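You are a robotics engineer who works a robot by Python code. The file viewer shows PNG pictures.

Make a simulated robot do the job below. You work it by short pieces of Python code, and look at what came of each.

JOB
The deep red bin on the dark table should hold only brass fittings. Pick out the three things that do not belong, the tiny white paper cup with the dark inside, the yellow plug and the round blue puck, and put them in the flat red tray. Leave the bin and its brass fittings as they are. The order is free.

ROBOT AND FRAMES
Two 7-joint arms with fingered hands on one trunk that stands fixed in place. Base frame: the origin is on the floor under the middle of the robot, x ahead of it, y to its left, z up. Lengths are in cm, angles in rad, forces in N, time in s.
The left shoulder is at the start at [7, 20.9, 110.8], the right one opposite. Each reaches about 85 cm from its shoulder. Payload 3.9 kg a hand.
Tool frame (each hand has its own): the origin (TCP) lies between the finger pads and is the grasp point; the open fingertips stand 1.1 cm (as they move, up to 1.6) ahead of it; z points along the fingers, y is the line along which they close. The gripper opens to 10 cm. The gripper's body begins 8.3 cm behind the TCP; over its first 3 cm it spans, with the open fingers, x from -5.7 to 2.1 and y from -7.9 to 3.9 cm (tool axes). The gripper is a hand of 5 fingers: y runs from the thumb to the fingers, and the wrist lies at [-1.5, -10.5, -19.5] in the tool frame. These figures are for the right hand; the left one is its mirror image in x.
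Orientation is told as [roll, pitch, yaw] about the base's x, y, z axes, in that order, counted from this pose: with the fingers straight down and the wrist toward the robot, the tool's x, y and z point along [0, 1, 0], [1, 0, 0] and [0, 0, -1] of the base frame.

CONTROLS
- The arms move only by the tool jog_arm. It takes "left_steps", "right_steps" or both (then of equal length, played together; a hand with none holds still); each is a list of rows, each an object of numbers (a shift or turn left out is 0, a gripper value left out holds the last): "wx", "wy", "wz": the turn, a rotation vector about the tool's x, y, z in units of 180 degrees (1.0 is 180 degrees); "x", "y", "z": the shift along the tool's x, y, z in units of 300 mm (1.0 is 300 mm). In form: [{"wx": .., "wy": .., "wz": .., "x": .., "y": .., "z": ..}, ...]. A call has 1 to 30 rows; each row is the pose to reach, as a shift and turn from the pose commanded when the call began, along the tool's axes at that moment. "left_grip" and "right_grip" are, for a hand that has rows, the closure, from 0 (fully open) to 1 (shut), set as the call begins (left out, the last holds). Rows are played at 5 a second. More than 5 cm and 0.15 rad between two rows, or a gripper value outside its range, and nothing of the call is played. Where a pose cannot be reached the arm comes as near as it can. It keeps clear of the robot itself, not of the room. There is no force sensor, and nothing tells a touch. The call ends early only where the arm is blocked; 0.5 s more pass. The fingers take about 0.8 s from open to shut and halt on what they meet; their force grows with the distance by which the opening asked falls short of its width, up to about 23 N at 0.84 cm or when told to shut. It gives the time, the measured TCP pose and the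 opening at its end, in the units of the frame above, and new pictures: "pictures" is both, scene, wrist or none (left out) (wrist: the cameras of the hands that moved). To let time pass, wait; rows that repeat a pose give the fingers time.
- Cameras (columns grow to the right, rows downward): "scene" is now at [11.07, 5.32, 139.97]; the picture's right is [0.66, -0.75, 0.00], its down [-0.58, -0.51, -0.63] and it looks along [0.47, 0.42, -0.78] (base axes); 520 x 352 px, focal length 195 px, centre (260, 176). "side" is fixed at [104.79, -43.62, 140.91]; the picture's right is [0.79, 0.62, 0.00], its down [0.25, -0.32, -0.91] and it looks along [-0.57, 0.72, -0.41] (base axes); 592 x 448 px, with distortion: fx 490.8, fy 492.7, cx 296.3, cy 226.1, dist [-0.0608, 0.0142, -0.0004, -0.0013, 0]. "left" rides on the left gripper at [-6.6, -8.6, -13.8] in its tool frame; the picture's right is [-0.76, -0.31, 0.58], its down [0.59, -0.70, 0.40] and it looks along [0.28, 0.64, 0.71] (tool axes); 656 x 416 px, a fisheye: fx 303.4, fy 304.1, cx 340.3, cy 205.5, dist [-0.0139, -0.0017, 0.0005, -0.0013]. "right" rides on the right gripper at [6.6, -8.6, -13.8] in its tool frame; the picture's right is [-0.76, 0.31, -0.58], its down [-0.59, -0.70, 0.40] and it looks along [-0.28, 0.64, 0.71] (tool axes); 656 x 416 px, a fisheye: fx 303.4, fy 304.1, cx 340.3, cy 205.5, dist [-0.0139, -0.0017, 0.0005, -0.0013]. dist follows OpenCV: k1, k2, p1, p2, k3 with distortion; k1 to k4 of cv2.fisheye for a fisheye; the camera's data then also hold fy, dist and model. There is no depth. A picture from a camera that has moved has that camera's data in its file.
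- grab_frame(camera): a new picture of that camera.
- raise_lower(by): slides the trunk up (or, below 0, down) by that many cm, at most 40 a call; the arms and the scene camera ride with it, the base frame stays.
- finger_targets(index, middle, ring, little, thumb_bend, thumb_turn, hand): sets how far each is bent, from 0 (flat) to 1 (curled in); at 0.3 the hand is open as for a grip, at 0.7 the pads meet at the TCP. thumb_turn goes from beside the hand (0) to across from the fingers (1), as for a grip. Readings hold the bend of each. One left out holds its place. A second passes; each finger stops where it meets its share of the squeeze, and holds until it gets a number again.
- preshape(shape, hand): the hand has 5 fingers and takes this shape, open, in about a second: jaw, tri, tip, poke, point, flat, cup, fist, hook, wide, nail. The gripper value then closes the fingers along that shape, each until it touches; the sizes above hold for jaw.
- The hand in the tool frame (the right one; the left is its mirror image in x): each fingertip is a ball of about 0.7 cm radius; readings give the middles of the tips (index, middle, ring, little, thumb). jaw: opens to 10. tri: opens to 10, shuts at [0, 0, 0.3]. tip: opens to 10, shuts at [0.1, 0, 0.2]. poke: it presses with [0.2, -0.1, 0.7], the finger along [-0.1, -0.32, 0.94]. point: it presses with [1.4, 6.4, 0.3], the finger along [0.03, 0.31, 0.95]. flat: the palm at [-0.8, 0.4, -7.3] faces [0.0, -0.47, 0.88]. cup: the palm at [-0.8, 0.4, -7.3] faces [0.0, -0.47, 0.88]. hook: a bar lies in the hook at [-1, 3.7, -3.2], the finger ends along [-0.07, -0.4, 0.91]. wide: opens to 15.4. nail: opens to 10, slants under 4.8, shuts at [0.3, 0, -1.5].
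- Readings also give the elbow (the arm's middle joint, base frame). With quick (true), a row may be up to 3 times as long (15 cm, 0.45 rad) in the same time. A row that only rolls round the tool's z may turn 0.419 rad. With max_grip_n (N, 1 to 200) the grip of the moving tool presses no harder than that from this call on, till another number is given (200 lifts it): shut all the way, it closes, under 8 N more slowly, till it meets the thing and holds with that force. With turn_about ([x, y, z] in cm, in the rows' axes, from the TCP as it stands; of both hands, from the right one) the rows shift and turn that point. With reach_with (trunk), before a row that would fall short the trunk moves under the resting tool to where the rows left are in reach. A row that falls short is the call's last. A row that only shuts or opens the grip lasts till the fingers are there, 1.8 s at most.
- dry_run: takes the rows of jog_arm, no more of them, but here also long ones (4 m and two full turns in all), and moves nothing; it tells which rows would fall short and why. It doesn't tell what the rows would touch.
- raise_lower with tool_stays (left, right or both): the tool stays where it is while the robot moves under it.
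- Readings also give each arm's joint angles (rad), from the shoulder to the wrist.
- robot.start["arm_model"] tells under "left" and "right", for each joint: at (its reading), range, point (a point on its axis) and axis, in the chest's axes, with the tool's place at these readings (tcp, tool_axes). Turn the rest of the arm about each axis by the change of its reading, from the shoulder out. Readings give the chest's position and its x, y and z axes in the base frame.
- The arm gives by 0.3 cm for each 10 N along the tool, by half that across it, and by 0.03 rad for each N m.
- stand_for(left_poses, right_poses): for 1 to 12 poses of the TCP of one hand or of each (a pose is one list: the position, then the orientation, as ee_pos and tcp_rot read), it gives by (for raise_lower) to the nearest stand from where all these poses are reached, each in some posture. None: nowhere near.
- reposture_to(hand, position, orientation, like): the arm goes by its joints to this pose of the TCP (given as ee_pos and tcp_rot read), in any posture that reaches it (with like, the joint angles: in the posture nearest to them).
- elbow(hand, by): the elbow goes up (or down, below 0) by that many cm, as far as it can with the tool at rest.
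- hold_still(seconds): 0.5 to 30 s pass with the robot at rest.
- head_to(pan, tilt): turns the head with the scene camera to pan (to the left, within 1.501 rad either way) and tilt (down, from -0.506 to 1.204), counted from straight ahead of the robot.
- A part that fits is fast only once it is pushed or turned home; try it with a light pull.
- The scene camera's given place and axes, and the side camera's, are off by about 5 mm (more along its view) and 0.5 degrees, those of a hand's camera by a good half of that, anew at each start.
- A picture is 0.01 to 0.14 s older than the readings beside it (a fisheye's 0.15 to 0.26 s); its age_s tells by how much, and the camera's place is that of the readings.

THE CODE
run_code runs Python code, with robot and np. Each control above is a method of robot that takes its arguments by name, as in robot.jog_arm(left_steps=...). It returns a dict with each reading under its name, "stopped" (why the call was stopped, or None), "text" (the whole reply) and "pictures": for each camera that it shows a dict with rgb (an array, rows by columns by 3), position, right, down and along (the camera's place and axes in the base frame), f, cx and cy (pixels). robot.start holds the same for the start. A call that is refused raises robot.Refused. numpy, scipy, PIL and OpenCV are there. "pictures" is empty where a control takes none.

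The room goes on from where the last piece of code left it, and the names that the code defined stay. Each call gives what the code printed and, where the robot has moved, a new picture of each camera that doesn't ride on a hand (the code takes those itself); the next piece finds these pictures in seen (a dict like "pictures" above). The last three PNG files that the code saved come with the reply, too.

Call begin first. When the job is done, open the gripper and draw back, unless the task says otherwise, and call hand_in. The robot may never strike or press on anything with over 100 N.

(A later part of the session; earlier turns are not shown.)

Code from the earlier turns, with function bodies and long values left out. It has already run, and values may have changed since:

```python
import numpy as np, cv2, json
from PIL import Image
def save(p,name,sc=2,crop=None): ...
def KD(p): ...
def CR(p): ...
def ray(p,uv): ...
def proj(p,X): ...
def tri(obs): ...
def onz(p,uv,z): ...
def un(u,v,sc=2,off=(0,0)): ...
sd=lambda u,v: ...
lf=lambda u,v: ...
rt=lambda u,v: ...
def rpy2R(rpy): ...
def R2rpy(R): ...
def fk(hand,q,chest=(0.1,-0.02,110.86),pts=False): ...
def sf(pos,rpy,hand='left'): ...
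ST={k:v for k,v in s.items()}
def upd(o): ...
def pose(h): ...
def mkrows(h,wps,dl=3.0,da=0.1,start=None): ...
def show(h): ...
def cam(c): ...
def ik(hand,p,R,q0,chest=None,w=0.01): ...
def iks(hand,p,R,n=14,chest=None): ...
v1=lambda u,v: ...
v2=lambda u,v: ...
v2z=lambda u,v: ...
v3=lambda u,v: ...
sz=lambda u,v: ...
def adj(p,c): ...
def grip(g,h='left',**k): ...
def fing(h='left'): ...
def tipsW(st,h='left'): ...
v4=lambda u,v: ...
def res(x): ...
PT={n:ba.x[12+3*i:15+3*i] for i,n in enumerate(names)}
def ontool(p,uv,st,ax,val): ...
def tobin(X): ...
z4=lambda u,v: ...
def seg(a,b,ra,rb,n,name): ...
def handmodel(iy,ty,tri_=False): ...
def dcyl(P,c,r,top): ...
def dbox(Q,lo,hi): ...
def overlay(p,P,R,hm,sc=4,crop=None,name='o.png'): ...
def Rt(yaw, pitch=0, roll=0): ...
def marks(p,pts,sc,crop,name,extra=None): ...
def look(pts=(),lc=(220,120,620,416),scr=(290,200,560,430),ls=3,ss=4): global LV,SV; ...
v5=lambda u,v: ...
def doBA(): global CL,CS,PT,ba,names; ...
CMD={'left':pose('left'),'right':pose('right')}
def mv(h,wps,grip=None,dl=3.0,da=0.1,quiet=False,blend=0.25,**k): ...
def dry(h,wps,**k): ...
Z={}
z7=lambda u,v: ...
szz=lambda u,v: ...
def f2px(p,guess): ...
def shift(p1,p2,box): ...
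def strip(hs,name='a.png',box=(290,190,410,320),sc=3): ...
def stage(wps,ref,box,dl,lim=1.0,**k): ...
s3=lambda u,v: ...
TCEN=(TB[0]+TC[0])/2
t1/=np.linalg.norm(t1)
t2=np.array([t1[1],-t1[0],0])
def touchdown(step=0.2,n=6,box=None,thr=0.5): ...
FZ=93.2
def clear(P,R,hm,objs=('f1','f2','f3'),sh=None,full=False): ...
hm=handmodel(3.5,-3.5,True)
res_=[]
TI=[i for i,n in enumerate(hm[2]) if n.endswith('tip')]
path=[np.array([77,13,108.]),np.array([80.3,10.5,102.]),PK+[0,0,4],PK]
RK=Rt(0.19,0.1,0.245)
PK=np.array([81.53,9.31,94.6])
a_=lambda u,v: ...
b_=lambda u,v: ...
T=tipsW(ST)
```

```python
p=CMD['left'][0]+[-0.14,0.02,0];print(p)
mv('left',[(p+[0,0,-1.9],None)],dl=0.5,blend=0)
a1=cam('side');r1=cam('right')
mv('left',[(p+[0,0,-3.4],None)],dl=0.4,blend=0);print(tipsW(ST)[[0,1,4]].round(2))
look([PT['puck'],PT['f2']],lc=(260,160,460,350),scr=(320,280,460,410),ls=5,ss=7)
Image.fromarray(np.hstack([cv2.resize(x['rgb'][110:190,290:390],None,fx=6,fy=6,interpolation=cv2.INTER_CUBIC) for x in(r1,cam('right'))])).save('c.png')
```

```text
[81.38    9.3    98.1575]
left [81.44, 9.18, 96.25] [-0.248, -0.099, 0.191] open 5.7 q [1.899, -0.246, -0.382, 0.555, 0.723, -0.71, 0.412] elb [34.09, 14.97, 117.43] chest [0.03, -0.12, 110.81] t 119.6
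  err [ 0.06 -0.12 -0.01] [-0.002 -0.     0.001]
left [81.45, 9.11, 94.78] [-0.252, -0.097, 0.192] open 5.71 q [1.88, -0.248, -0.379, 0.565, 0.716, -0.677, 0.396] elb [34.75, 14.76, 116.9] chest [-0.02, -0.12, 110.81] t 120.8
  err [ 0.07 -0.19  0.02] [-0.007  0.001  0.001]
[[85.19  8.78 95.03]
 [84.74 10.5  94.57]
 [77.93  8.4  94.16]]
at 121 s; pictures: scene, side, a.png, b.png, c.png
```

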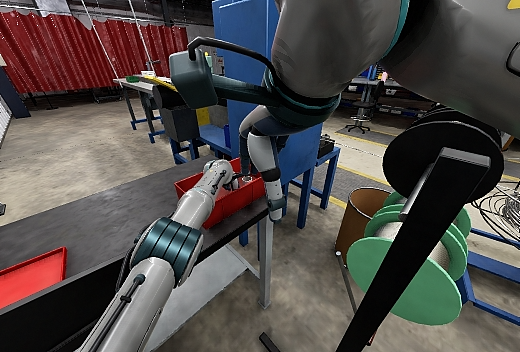

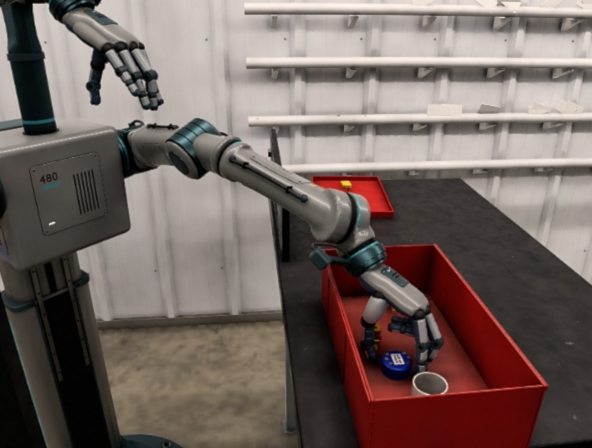

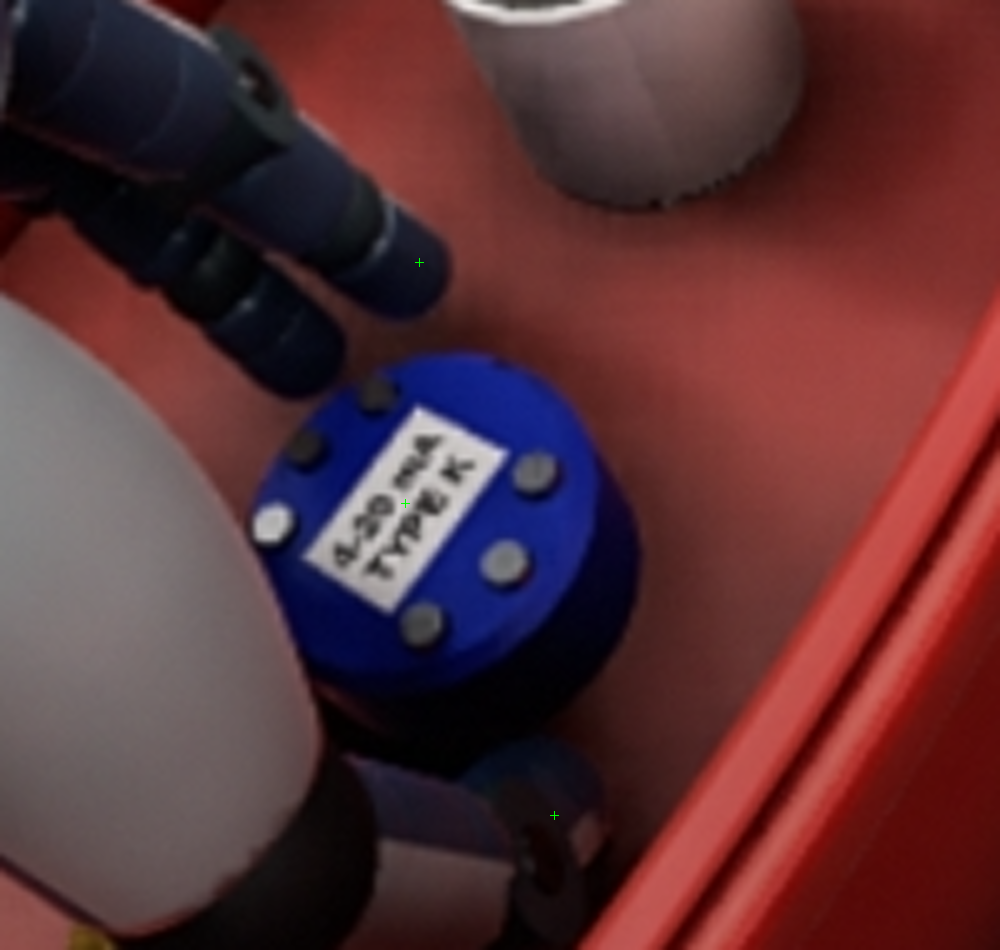

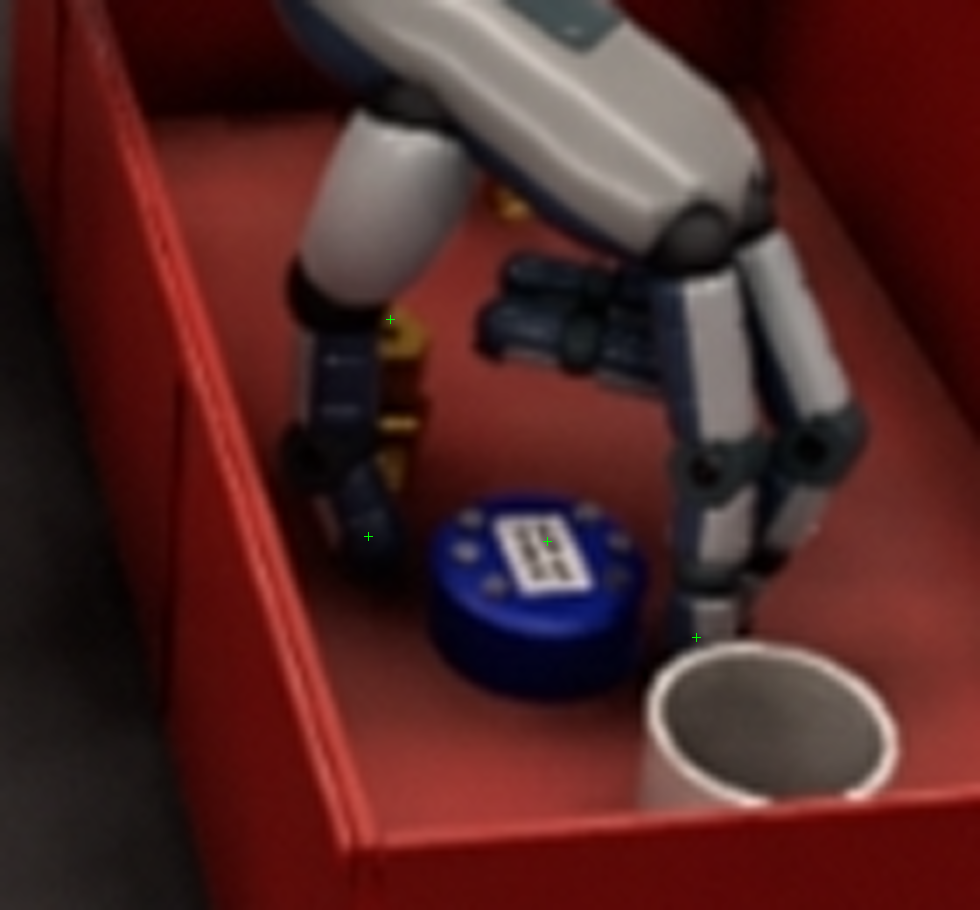

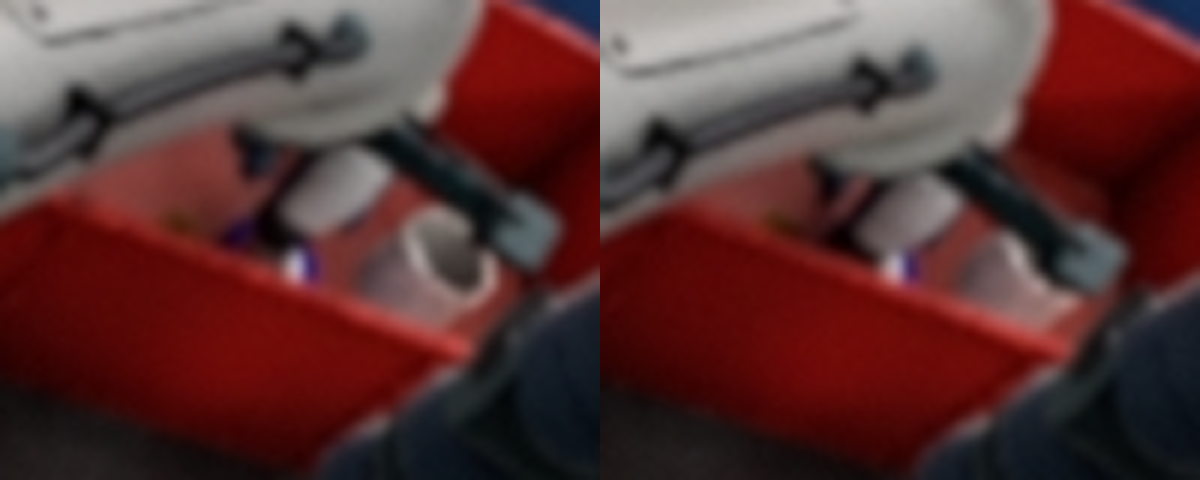

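```python
t=touchdown(0.15,4)
if t: mv('left',[(CMD['left'][0]+[0,0,0.15],None)],blend=0,quiet=True)
grip(1.0,max_grip_n=7);upd(robot.hold_still(seconds=0.8));fing();print(tipsW(ST)[[0,1,4]].round(2))
h0=cam('left');assert ST['left_opening']>3
mv('left',[(CMD['left'][0]+[0,0,0.7],None)],dl=0.25,blend=0);fing()
h1=cam('left');upd(robot.hold_still(seconds=3));h2=cam('left');upd(robot.hold_still(seconds=3));h3=cam('left');fing()
BOX=(320,238,365,285)
print(shift(h0,h1,BOX),shift(h1,h2,BOX),shift(h2,h3,BOX))
strip([h0,h1,h3],box=(280,190,410,340),sc=3.5);save(cam('side'),'b.png',8,(340,300,460,410))
```

```text
94.61 [81.4, 9.15, 94.75] 5.77 [-0.25  0.03] [-0.09  0.9 ]
tri 3.45 [0.59, 0.6, 0.99, 1.0, 0.55, 1.0] [[-0.86, 1.92, 0.38], [0.87, 2.12, 0.38], [2.28, -1.98, -5.03], [3.18, -1.81, -5.91], [-0.05, -3.22, 0.27]]
[[83.4   8.76 94.85]
 [83.31 10.45 94.45]
 [78.23  8.58 94.26]]
left [81.37, 9.09, 95.55] [-0.246, -0.099, 0.192] open 3.38 q [1.892, -0.248, -0.375, 0.567, 0.716, -0.689, 0.401] elb [34.75, 14.66, 117.13] chest [0.03, -0.12, 110.81] t 125.2
  err [-0.01 -0.21  0.09] [-0.     0.     0.002]
tri 3.38 [0.6, 0.59, 1.0, 1.0, 0.55, 1.0] [[-0.9, 1.94, 0.41], [0.75, 1.97, 0.35], [2.31, -1.87, -5.58], [3.24, -1.76, -6.26], [-0.01, -3.36, 0.27]]
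tri 3.37 [0.6, 0.6, 1.0, 1.0, 0.54, 1.0] [[-0.9, 1.94, 0.41], [0.75, 1.97, 0.35], [2.31, -1.87, -5.58], [3.24, -1.76, -6.26], [-0.03, -3.25, 0.29]]
[0.26 0.31] [ 0.55 -0.25] [-0.41  0.27]
at 131 s; pictures: scene, side, a.png, b.png
```

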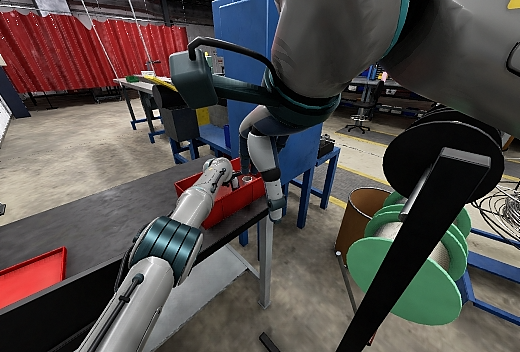

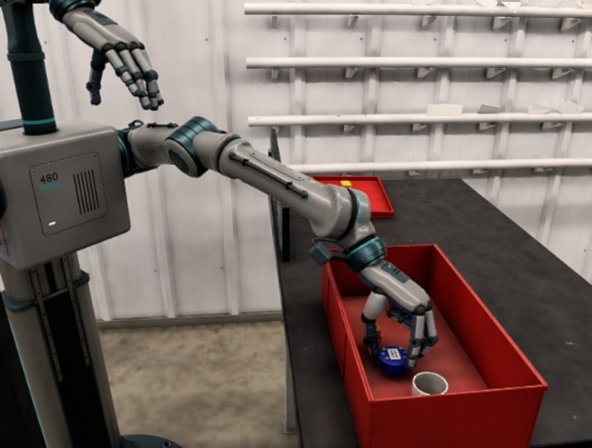

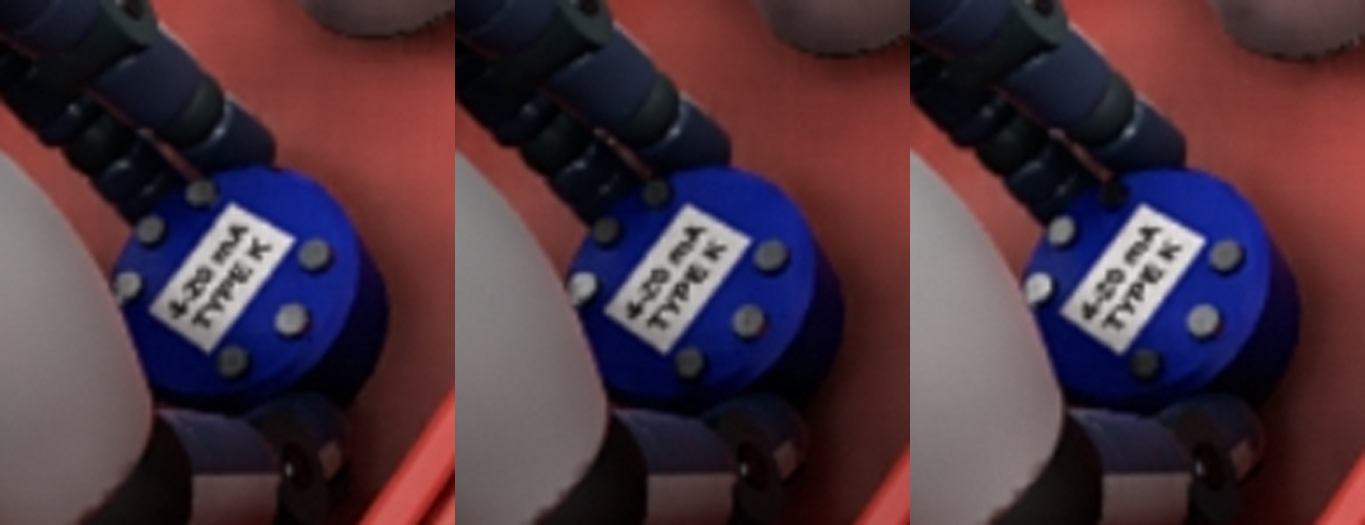

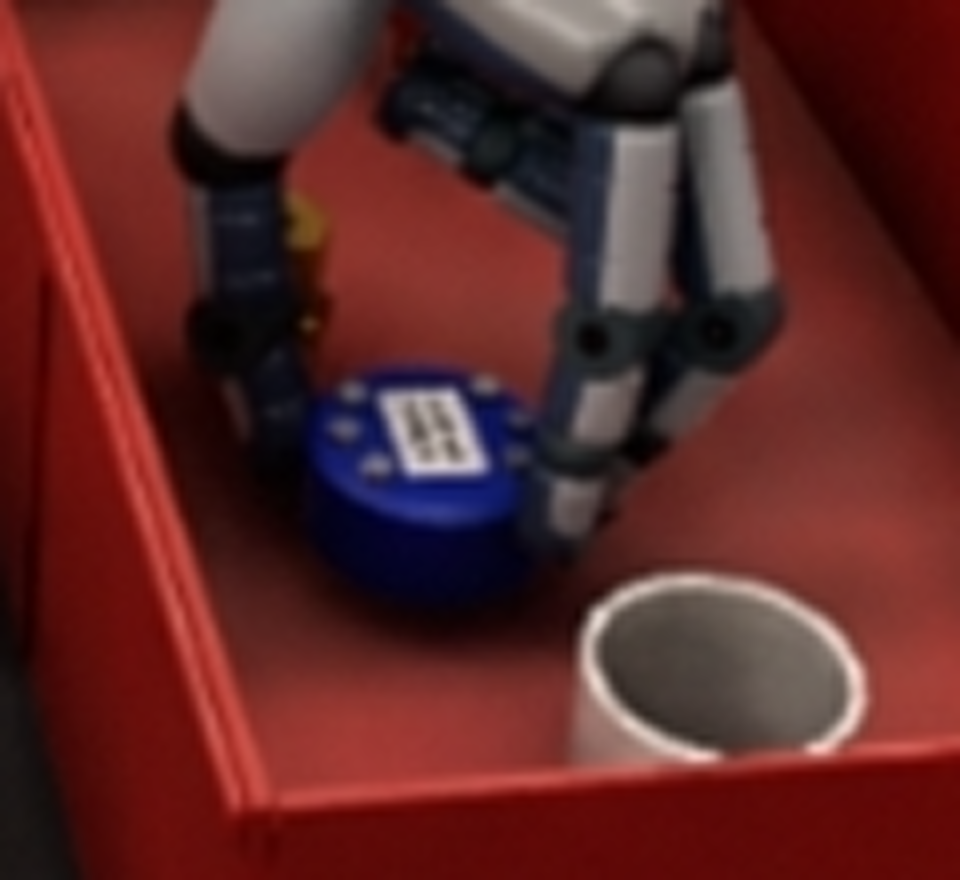

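```python
hm=handmodel(2.0,-3.3,True);p0=CMD['left'][0].copy()
path=[p0,np.array([81.3,9.5,99.5]),np.array([80.8,13,102.5]),np.array([79.5,18,106.5]),np.array([75,32,106.5]),np.array([64,43,106.5])]
for a,b in zip(path[:-1],path[1:]):
    print(min((min((v[0],k,v[1]) for k,v in clear(a+(b-a)*t,RK,hm,('f1','f2','f3','cup'))[0].items() if k!='floor')) for t in np.linspace(0,1,8)),clear(b,RK,hm)[1])
print(dry('left',[(p,None) for p in path[1:]]))
hs=[]
stage([(path[1],None)],h3,BOX,0.6,3)
stage([(path[2],None),(path[3],None)],h3,BOX,0.8,3)
stage([(path[4],None),(path[5],None)],h3,BOX,1.3,3)
strip(hs,box=(280,190,410,340),sc=3.5)
```

```text
(1.33, 'f2', 'thumb') 61.7
(2.41, 'f2', 'thumbtip') 61.3
(4.21, 'f2', 'thumbtip') 60.6
(2.18, 'left', 'thumbtip') 58.1
(2.62, 'far', 'midtip') 52.4
every row is in reach
[81.27, 9.38, 99.62] 3.48 [0.24 0.09] [1.944, -0.237, -0.37, 0.538, 0.714, -0.778, 0.447]
[79.47, 17.93, 106.54] 3.47 [-0.2   0.43] [2.152, -0.119, -0.34, 0.719, 0.806, -0.843, 0.239]
[64.02, 43.03, 106.51] 3.47 [-0.33  0.51] [2.662, 0.361, -0.379, 1.354, 0.74, -0.723, -0.45]
at 141 s; pictures: scene, side, a.png
```

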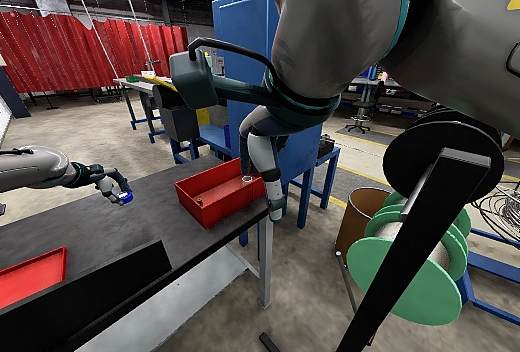

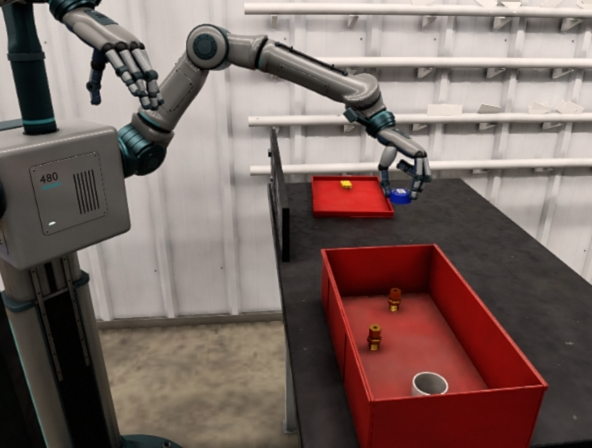

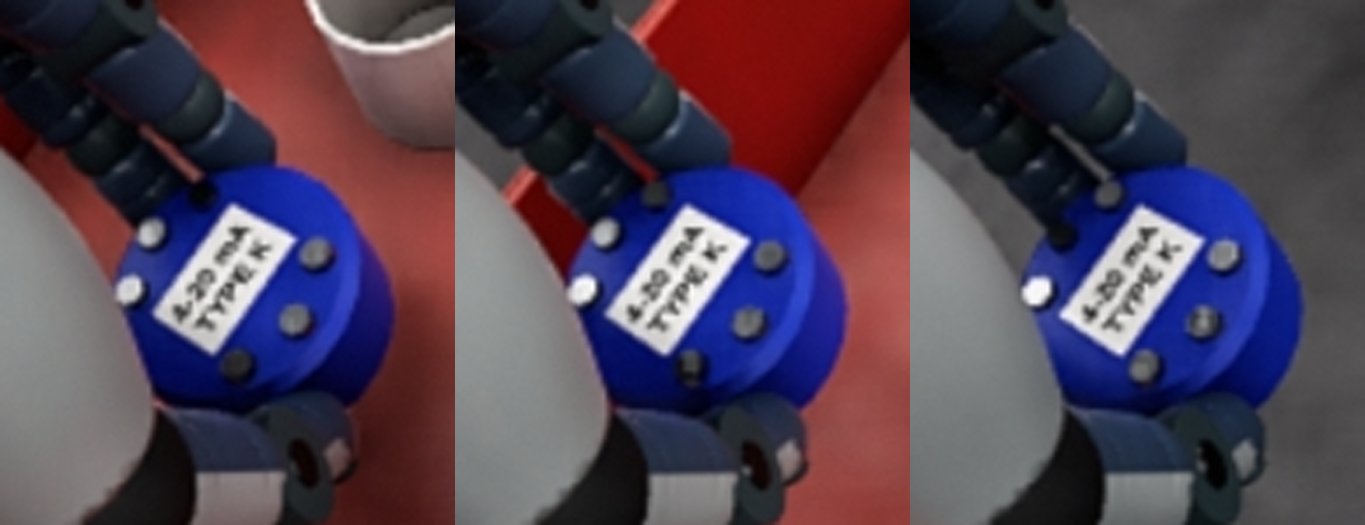

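```python
RK2=Rt(1.1,0.1,0.245);P=TCEN+1.2*t1+3.2*t2;P[2]=99.5
w=[([56,52,101.5],Rt(0.6,0.1,0.245)),(P,RK2)]
print(P,dry('left',w+[([P[0],P[1],94.9],None)]))
hs=[]
stage(w,h3,BOX,1.4,3);show('left')
stage([([P[0],P[1],95.6],None)],h3,BOX,0.7,3)
print(touchdown(0.2,7))
save(cam('left'),'a.png',2);save(cam('side'),'b.png',8,(290,110,420,230))
```

```text
[39.00274985 67.32578514 99.5       ] every row is in reach
[39.16, 67.55, 99.48] 3.47 [-0.35  0.45] [2.972, 0.436, -1.005, 1.78, 0.745, -0.211, -0.51]
left [39.16, 67.55, 99.48] [-0.25, -0.106, 1.098] open 3.47 q [2.972, 0.436, -1.005, 1.78, 0.745, -0.211, -0.51] elb [12.71, 35.42, 134.99] chest [-0.07, -0.01, 110.95] t 147.2
[39.14, 67.31, 95.62] 3.47 [-0.38  0.49] [2.979, 0.532, -0.979, 1.798, 0.967, -0.098, -0.843]
95.4 [39.28, 67.3, 95.42] 3.47 [0.12 0.28] [-0.03  0.71]
True
at 149 s; pictures: scene, side, a.png, b.png
```

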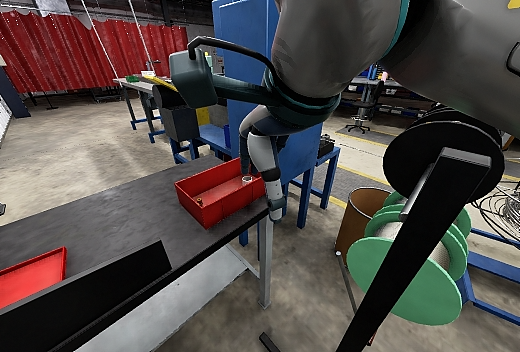

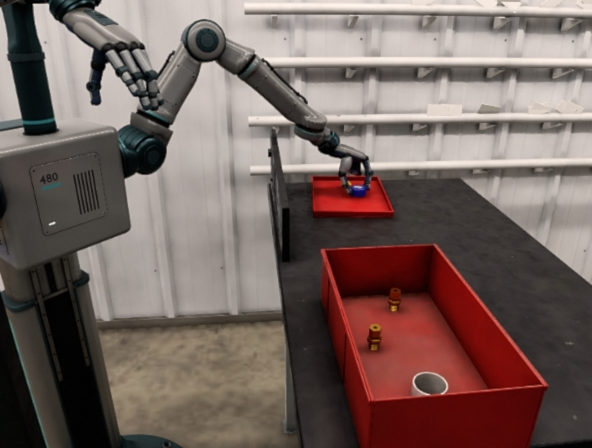

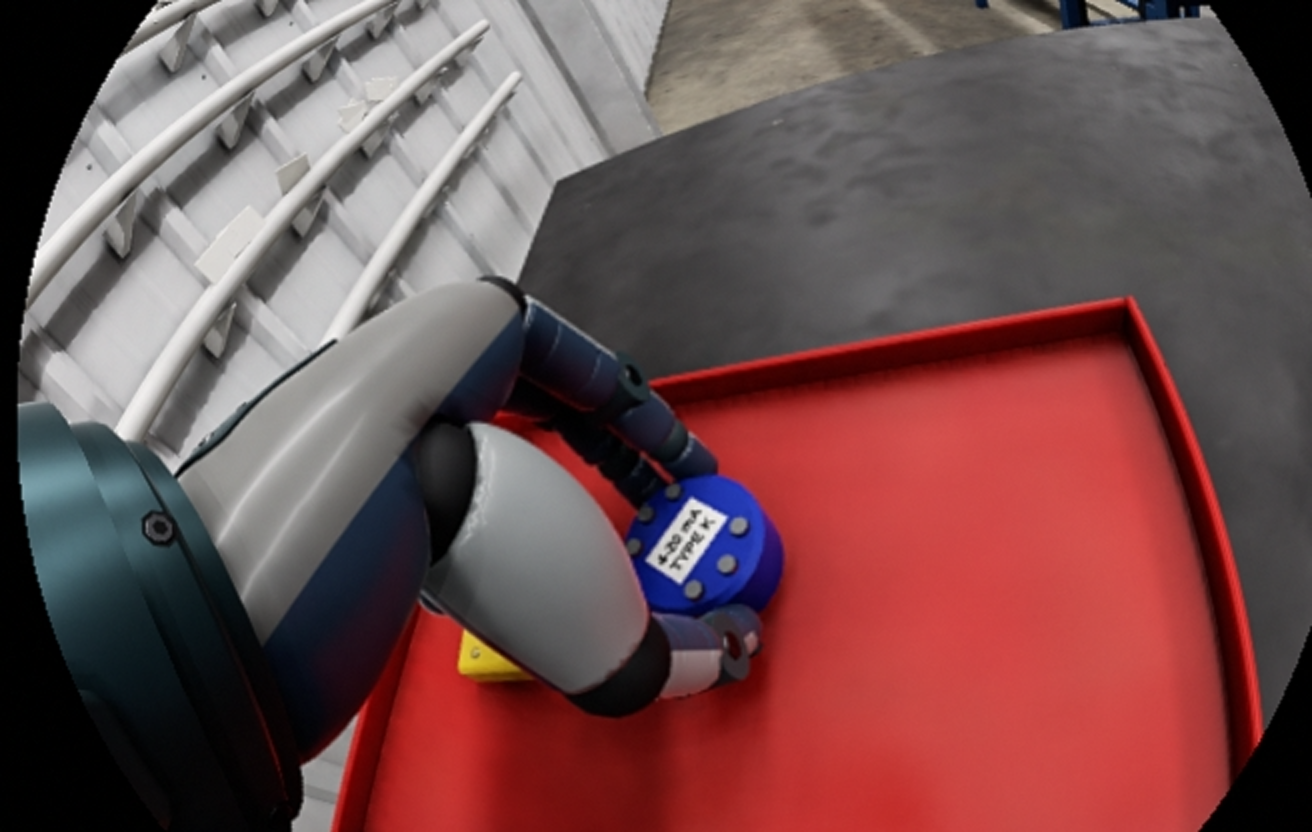

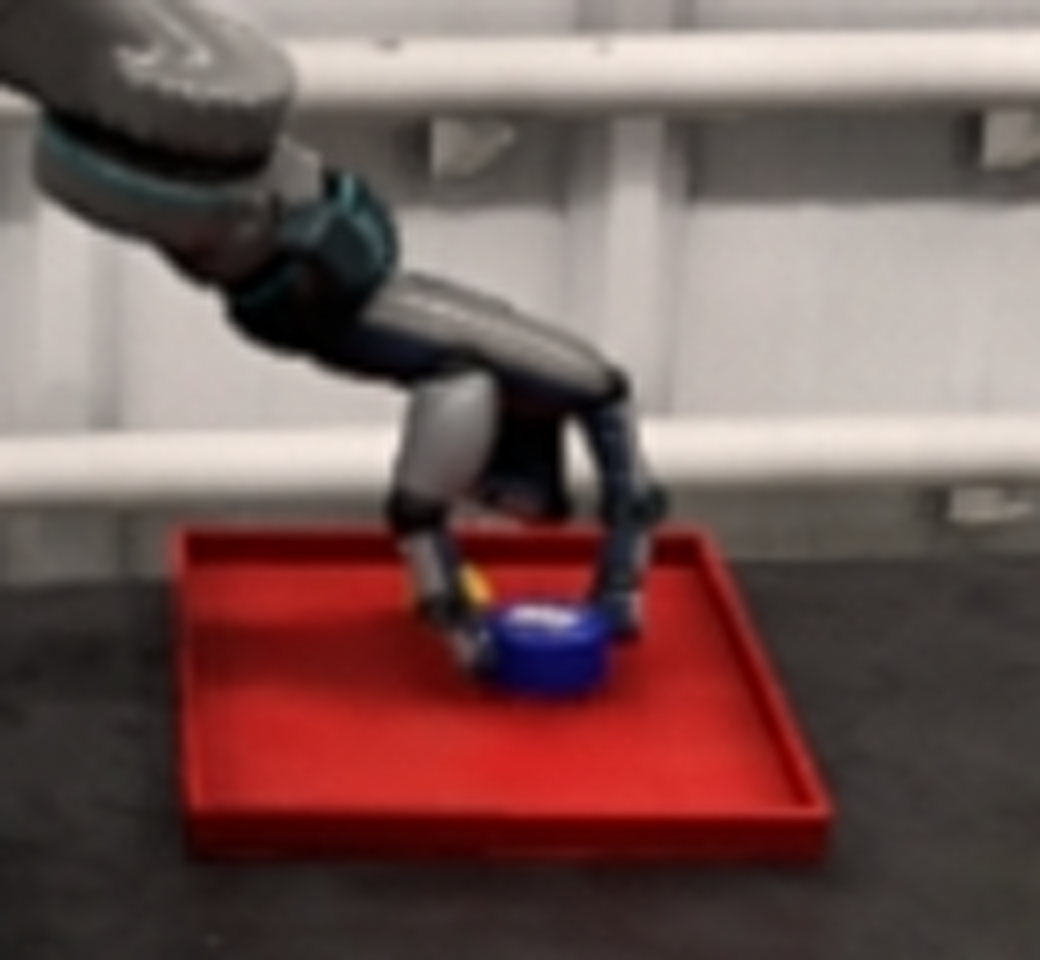

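```python
for i in range(4):
    h_a=cam('left');t=touchdown(0.15,1);h_b=cam('left')
    print('  tray in hand cam',shift(h_a,h_b,(520,130,600,190)),'puck',shift(h_a,h_b,BOX))
    if ST['left_ee_pos'][2]-CMD['left'][0][2]>0.25 and t: break
```

```text
95.25 [39.08, 67.31, 95.2] 3.47 [-0.48  0.83] [-0.03  0.53]
  tray in hand cam [-0.28 -1.43] puck [ 0. -0.]
95.1 [38.98, 67.32, 95.04] 3.47 [-0.02  0.45] [-0.02  0.53]
  tray in hand cam [ 0.68 -2.99] puck [-0.02  0.02]
94.95 [39.13, 67.31, 95.04] 3.47 [-0.    0.23] [-0.02  0.53]
  tray in hand cam [ 0.04 -0.92] puck [ 0.03 -0.05]
94.8 [39.12, 67.3, 95.02] 3.47 [-0.04  0.12] [-0.03  0.53]
  tray in hand cam [ 0.25 -0.8 ] puck [ 0.21 -0.42]
at 151 s; pictures: scene, side
```

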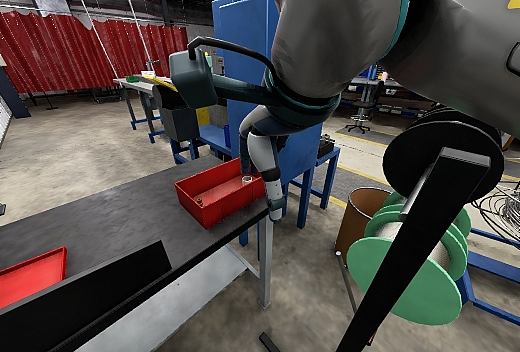

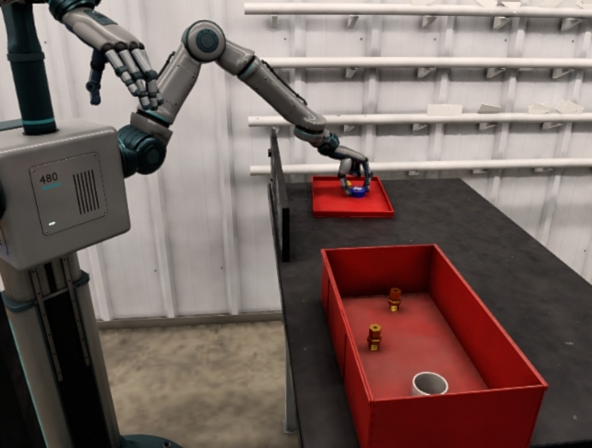

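```python
mv('left',[(CMD['left'][0]+[0,0,0.27],None)],blend=0,quiet=True)
grip(0.38);upd(robot.hold_still(seconds=0.5));fing()
mv('left',[(CMD['left'][0]+[0,0,3.5],None)],dl=0.8,quiet=True);mv('left',[([43,62,110],None)],dl=2.5)
save(cam('left'),'a.png',2)
FZ=93.3;RIMZ=103.1
for n,v in dict(f1=[73.35,23.15,97.05],f2=[76.05,11.7,97.05],f3=[87.3,-1.2,97.05],cup=[88.1,5.12,97.3]).items(): PT[n]=np.array(v)
def dcup(X,c=None):
    c=PT['cup'] if c is None else c
    rr=np.hypot(X[:,0]-c[0],X[:,1]-c[1]);a=np.abs(rr-2.15)-0.1;b=X[:,2]-c[2]
    return np.where((a<0)&(b<0),np.maximum(a,b),np.hypot(np.maximum(a,0),np.maximum(b,0)))
hmo=handmodel(1.6,-1.6,False)
res_=[]
for yaw in np.arange(-0.5,1.01,0.1):
    for pi_ in np.arange(0,0.61,0.05):
        for ro in np.arange(-0.2,0.91,0.1):
            for dep in [0.9,1.3]:
                R=Rt(yaw,pi_,ro);n_=np.array([np.cos(yaw),np.sin(yaw),0])
                G=PT['cup']-2.15*n_-[0,0,dep];P=G-R@np.array([0,0,0.33])
                W=P+R@np.array([1.5,-10.5,-19.5])
                if np.linalg.norm(W-[7.1,20.85,110.85])>62.1: continue
                c,d=clear(P,R,hmo,('f1','f2','f3'))
                dc=dcup(hmo[0]@R.T+P)-hmo[1];oth=[i for i,n in enumerate(hmo[2]) if not n.startswith(('index','thumb'))]
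                m=min((v[0],k,v[1]) for k,v in c.items())
                res_.append((m,'oth',round(float(dc[oth].min()),2),'all',round(float(dc.min()),2),'y',round(float(yaw),2),'p',round(float(pi_),2),'r',round(float(ro),2),dep,d))
for pm in [0.16,0.26,0.36,0.61]:
    print(pm)
    for x in sorted([x for x in res_ if x[8]<pm and x[2]>0.2],key=lambda x:-x[0][0])[:6]: print('  ',x)
```

```text
tri 6.34 [0.45, 0.45, 0.94, 0.96, 0.44, 0.99] [[-0.87, 3.85, 0.39], [0.86, 3.75, 0.37], [2.35, -1.59, -4.18], [3.31, -1.58, -4.88], [-0.04, -3.87, 0.23]]
left [43.02, 62.04, 109.88] [-0.248, -0.105, 1.098] open 6.34 q [2.735, 0.003, -1.112, 1.768, 1.122, -0.625, -0.29] elb [19.59, 23.85, 136.67] chest [-0.06, 0.01, 110.95] t 157.1
  err [ 0.02  0.04 -0.12] [ 0.001 -0.002 -0.   ]
0.16
   ((-0.75, 'near', 'forearm'), 'oth', 0.28, 'all', -0.01, 'y', 0.6, 'p', 0.0, 'r', 0.9, 0.9, 62.1)
   ((-0.87, 'near', 'forearm'), 'oth', 0.59, 'all', 0.39, 'y', 0.5, 'p', 0.15, 'r', 0.8, 0.9, 61.8)
   ((-0.99, 'near', 'wrist'), 'oth', 0.51, 'all', 0.32, 'y', 0.6, 'p', 0.1, 'r', 0.8, 0.9, 62.0)
   ((-1.27, 'near', 'forearm'), 'oth', 0.29, 'all', 0.1, 'y', 0.5, 'p', 0.15, 'r', 0.8, 1.3, 61.8)
   ((-1.29, 'near', 'forearm'), 'oth', 0.34, 'all', 0.06, 'y', 0.6, 'p', 0.05, 'r', 0.9, 0.9, 61.7)
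   ((-1.32, 'near', 'wrist'), 'oth', 0.22, 'all', 0.07, 'y', 0.6, 'p', 0.1, 'r', 0.8, 1.3, 62.0)
0.26
   ((-0.7, 'near', 'wrist'), 'oth', 0.84, 'all', 0.53, 'y', 0.5, 'p', 0.2, 'r', 0.7, 0.9, 61.9)
   ((-0.74, 'near', 'forearm'), 'oth', 0.9, 'all', 0.53, 'y', 0.4, 'p', 0.25, 'r', 0.7, 0.9, 61.8)
   ((-0.75, 'near', 'forearm'), 'oth', 0.28, 'all', -0.01, 'y', 0.6, 'p', 0.0, 'r', 0.9, 0.9, 62.1)
   ((-0.87, 'near', 'forearm'), 'oth', 0.59, 'all', 0.39, 'y', 0.5, 'p', 0.15, 'r', 0.8, 0.9, 61.8)
   ((-0.99, 'near', 'wrist'), 'oth', 0.51, 'all', 0.32, 'y', 0.6, 'p', 0.1, 'r', 0.8, 0.9, 62.0)
   ((-1.04, 'near', 'wrist'), 'oth', 0.49, 'all', 0.33, 'y', 0.5, 'p', 0.2, 'r', 0.7, 1.3, 62.0)
0.36
   ((-0.17, 'near', 'forearm'), 'oth', 1.12, 'all', 0.62, 'y', 0.3, 'p', 0.3, 'r', 0.6, 0.9, 62.0)
   ((-0.33, 'near', 'wrist'), 'oth', 1.34, 'all', 0.6, 'y', 0.3, 'p', 0.35, 'r', 0.5, 0.9, 61.8)
   ((-0.57, 'near', 'forearm'), 'oth', 0.77, 'all', 0.44, 'y', 0.3, 'p', 0.3, 'r', 0.6, 1.3, 62.0)
   ((-0.68, 'near', 'wrist'), 'oth', 0.96, 'all', 0.48, 'y', 0.3, 'p', 0.35, 'r', 0.5, 1.3, 61.8)
   ((-0.7, 'near', 'wrist'), 'oth', 0.84, 'all', 0.53, 'y', 0.5, 'p', 0.2, 'r', 0.7, 0.9, 61.9)
   ((-0.71, 'near', 'wrist'), 'oth', 1.12, 'all', 0.62, 'y', 0.4, 'p', 0.3, 'r', 0.6, 0.9, 61.7)
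0.61
   ((0.53, 'near', 'forearm'), 'oth', 1.9, 'all', 0.51, 'y', -0.3, 'p', 0.5, 'r', 0.0, 0.9, 62.1)
   ((0.44, 'near', 'bracket'), 'oth', 1.96, 'all', 0.49, 'y', -0.5, 'p', 0.5, 'r', -0.2, 0.9, 62.1)
   ((0.3, 'near', 'wrist'), 'oth', 1.75, 'all', 0.55, 'y', -0.0, 'p', 0.45, 'r', 0.2, 0.9, 62.0)
   ((0.29, 'near', 'forearm'), 'oth', 1.84, 'all', 0.51, 'y', -0.2, 'p', 0.5, 'r', 0.1, 0.9, 61.9)
   ((0.27, 'near', 'wrist'), 'oth', 1.94, 'all', 0.5, 'y', -0.3, 'p', 0.5, 'r', -0.1, 0.9, 61.7)
   ((0.23, 'near', 'wrist'), 'oth', 1.96, 'all', 0.49, 'y', -0.4, 'p', 0.5, 'r', -0.2, 0.9, 61.7)
at 157 s; pictures: scene, side, a.png
```

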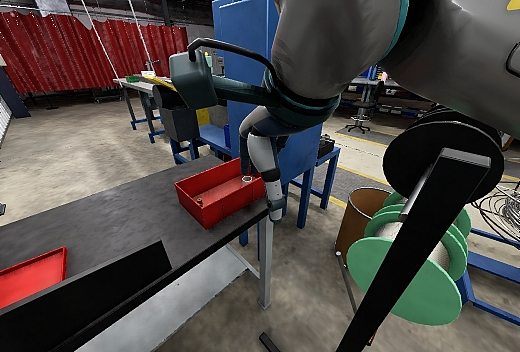

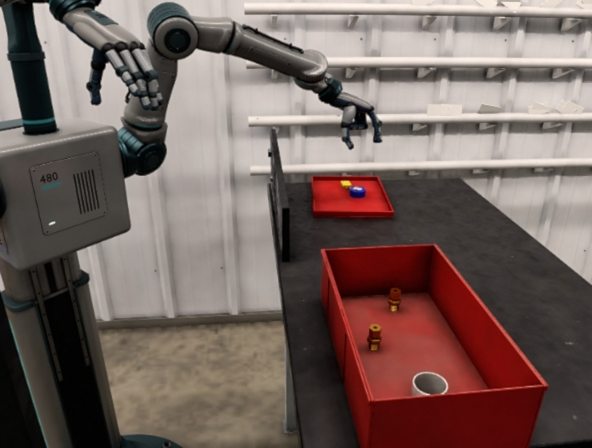

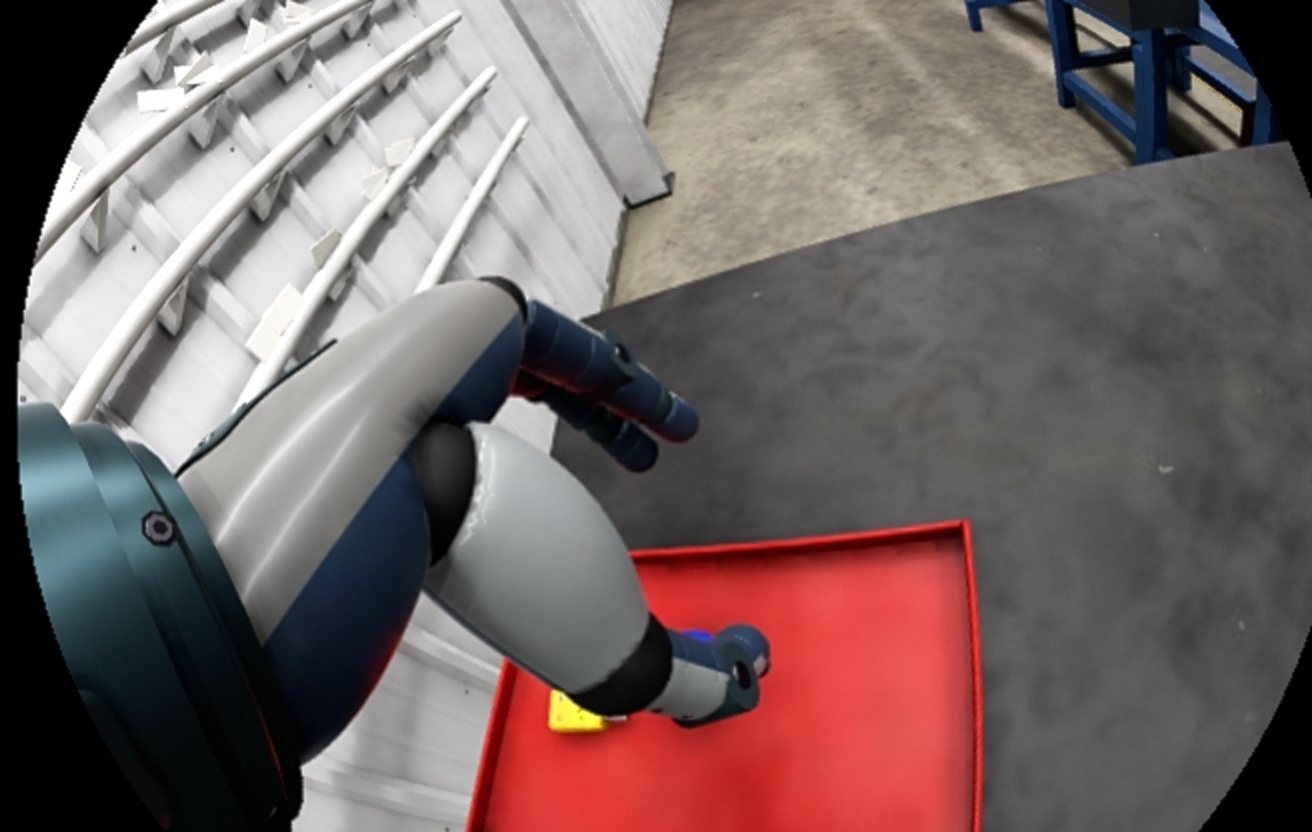

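```python
mv('left',[([62,36,112],Rt(0.8,0,0)),([70,20,113],Rt(0.7,0,0))],dl=3.5)
tiles=[];CFG={}
def snap(n):
    fing();b=cam('side');CFG[n]=(b,dict(ST),cam('left'));tiles.append(cv2.resize(b['rgb'][110:240,310:440],None,fx=4,fy=4,interpolation=cv2.INTER_CUBIC))
upd(robot.preshape(shape='point',hand='left'));snap('point')
upd(robot.finger_targets(index=0.35,hand='left'));snap('p35')
upd(robot.finger_targets(middle=0.0,ring=0.0,little=0.0,hand='left'));snap('flat')
upd(robot.preshape(shape='hook',hand='left'));snap('hook')
upd(robot.finger_targets(middle=0.0,ring=0.0,little=0.0,hand='left'));snap('hookflat')
upd(robot.finger_targets(middle=1.0,ring=1.0,little=1.0,hand='left'));snap('hookcurl')
Image.fromarray(np.vstack([np.hstack(tiles[:3]),np.hstack(tiles[3:])])).save('a.png')
```

```text
left [69.85, 20.11, 113.28] [0.0, 0.007, 0.703] open 6.34 q [2.442, -0.262, -0.253, 0.929, 0.274, -1.255, 1.129] elb [27.3, 13.87, 130.52] chest [0.12, 0.1, 110.84] t 161.3
  err [-0.15  0.11  0.28] [-0.005  0.005  0.003]
point 0.0 [0.23, 0.96, 0.96, 0.94, 0.97, 0.59] [[-1.4, 6.52, -0.5], [0.94, -1.87, -3.84], [2.36, -2.05, -4.33], [3.52, -1.7, -4.53], [-1.92, 3.01, -2.4]]
fingers 2.28 [0.3, 1.0, 0.97, 0.99, 1.0, 0.86] [[-0.57, 5.69, -0.1], [0.91, -1.88, -4.59], [2.39, -2.1, -4.53], [3.29, -1.9, -5.43], [-1.82, 2.95, -2.4]]
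fingers 2.02 [0.35, 0.91, 0.89, 0.93, 1.0, 0.86] [[-0.56, 4.98, 0.23], [0.96, -1.41, -3.14], [2.58, -1.51, -3.25], [3.65, -1.61, -4.39], [-1.82, 2.95, -2.4]]
hook 3.98 [0.45, 0.39, 0.43, 0.52, 0.7, 0.16] [[-0.83, 4.43, -0.91], [1.01, 4.82, -0.2], [2.94, 4.28, -0.76], [4.88, 3.55, -2.16], [-4.9, 4.77, -3.96]]
fingers 3.62 [0.48, 0.28, 0.34, 0.47, 0.7, 0.13] [[-0.94, 3.97, -1.05], [1.04, 5.97, -0.43], [3.03, 5.43, -0.78], [4.84, 3.96, -2.18], [-4.98, 4.76, -3.96]]
fingers 3.62 [0.48, 0.37, 0.43, 0.56, 0.71, 0.13] [[-0.94, 3.97, -1.05], [1.12, 5.04, 0.03], [3.19, 4.32, -0.6], [5.4, 2.91, -2.13], [-4.98, 4.76, -3.96]]
at 170 s; pictures: scene, side, a.png
```

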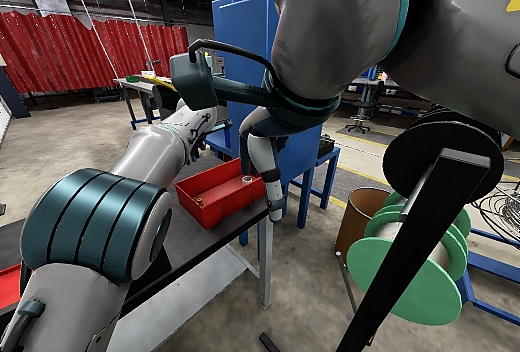

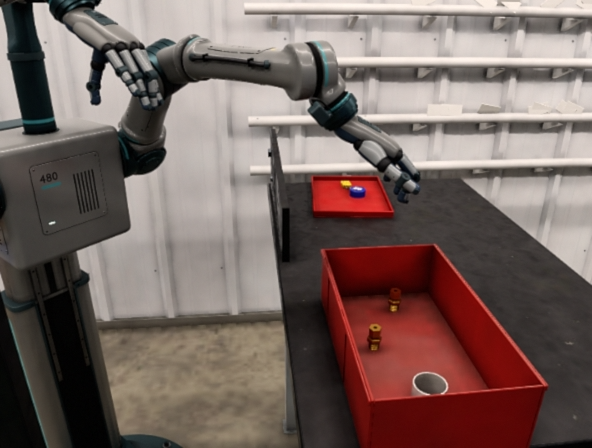

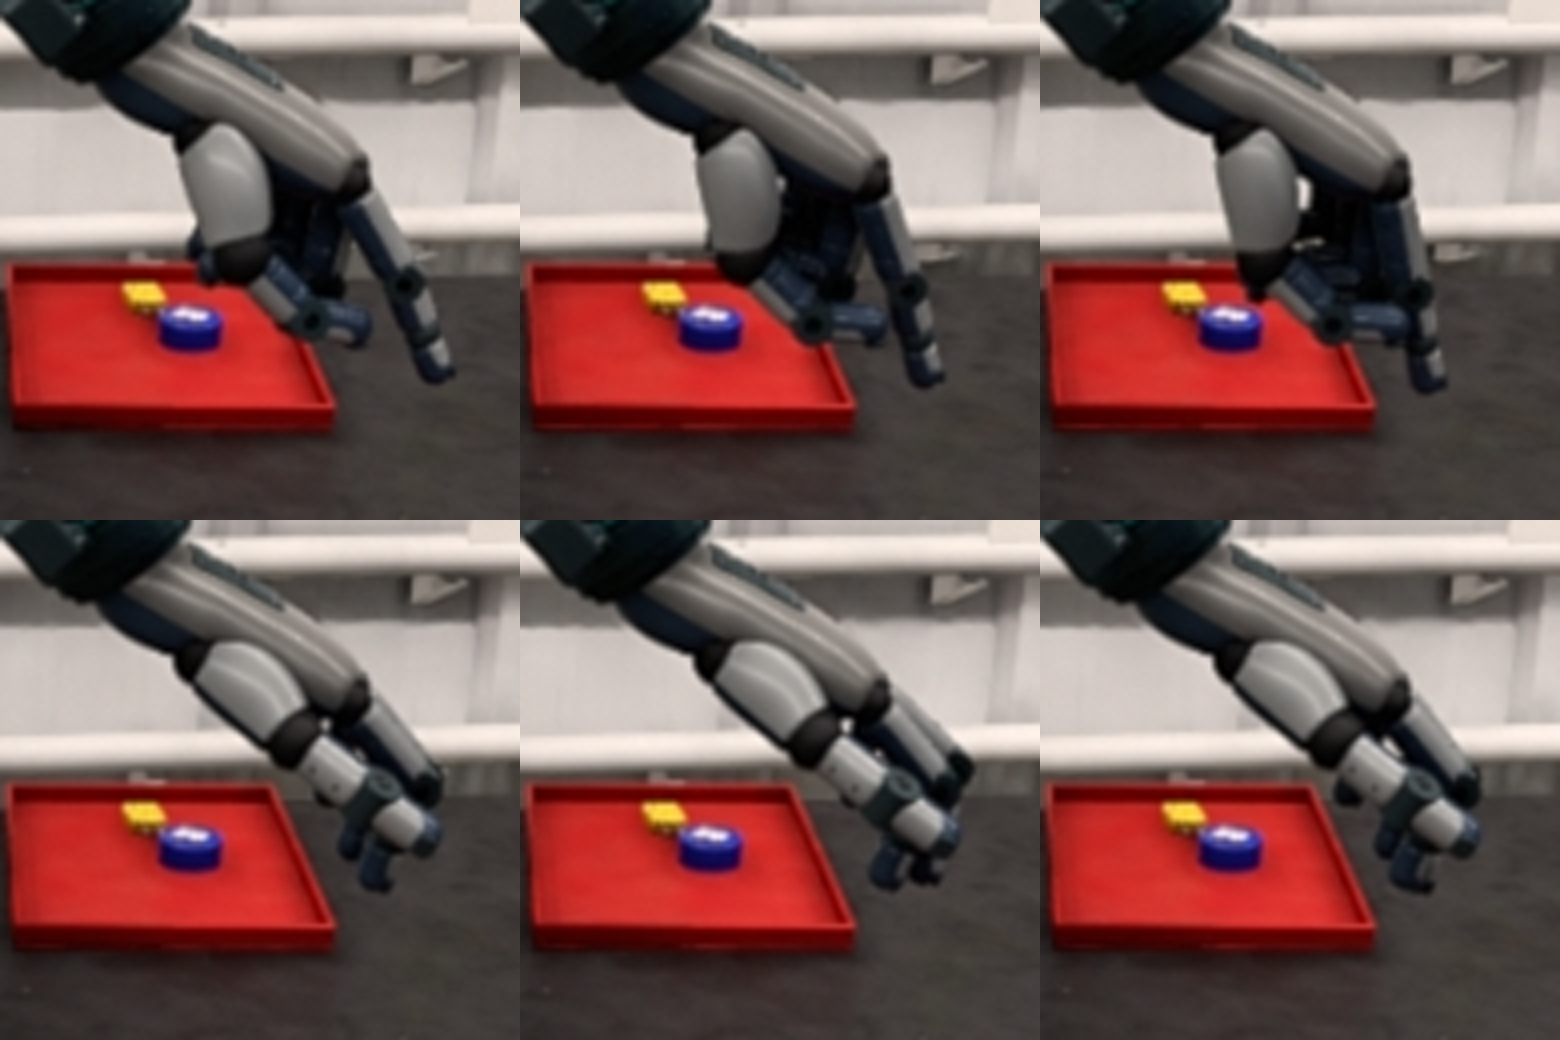

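```python
tiles=[]
upd(robot.preshape(shape='flat',hand='left'));upd(robot.hold_still(seconds=1));snap('flat')
upd(robot.finger_targets(index=0.38,hand='left'));upd(robot.hold_still(seconds=3));snap('flat38')
upd(robot.hold_still(seconds=1));fing()
Image.fromarray(np.hstack(tiles)).save('a.png');save(CFG['flat38'][2],'b.png',2)
```

```text
flat 9.32 [0.0, 0.0, 0.0, 0.0, 0.7, 0.0] [[-1.23, 9.22, -2.6], [0.98, 10.22, -2.2], [3.33, 9.31, -2.73], [5.45, 7.22, -3.8], [-4.08, 5.66, -4.42]]
fingers 3.53 [0.22, 0.0, 0.0, 0.01, 0.7, 0.03] [[-0.75, 6.91, -0.93], [0.98, 10.22, -2.2], [3.33, 9.31, -2.73], [5.52, 7.18, -3.79], [-4.08, 5.66, -4.42]]
fingers 3.69 [0.26, 0.0, 0.0, 0.01, 0.7, 0.06] [[-0.71, 6.43, -0.62], [0.98, 10.22, -2.2], [3.33, 9.31, -2.73], [5.52, 7.18, -3.79], [-4.08, 5.66, -4.42]]
at 177 s; pictures: scene, side, a.png, b.png
```

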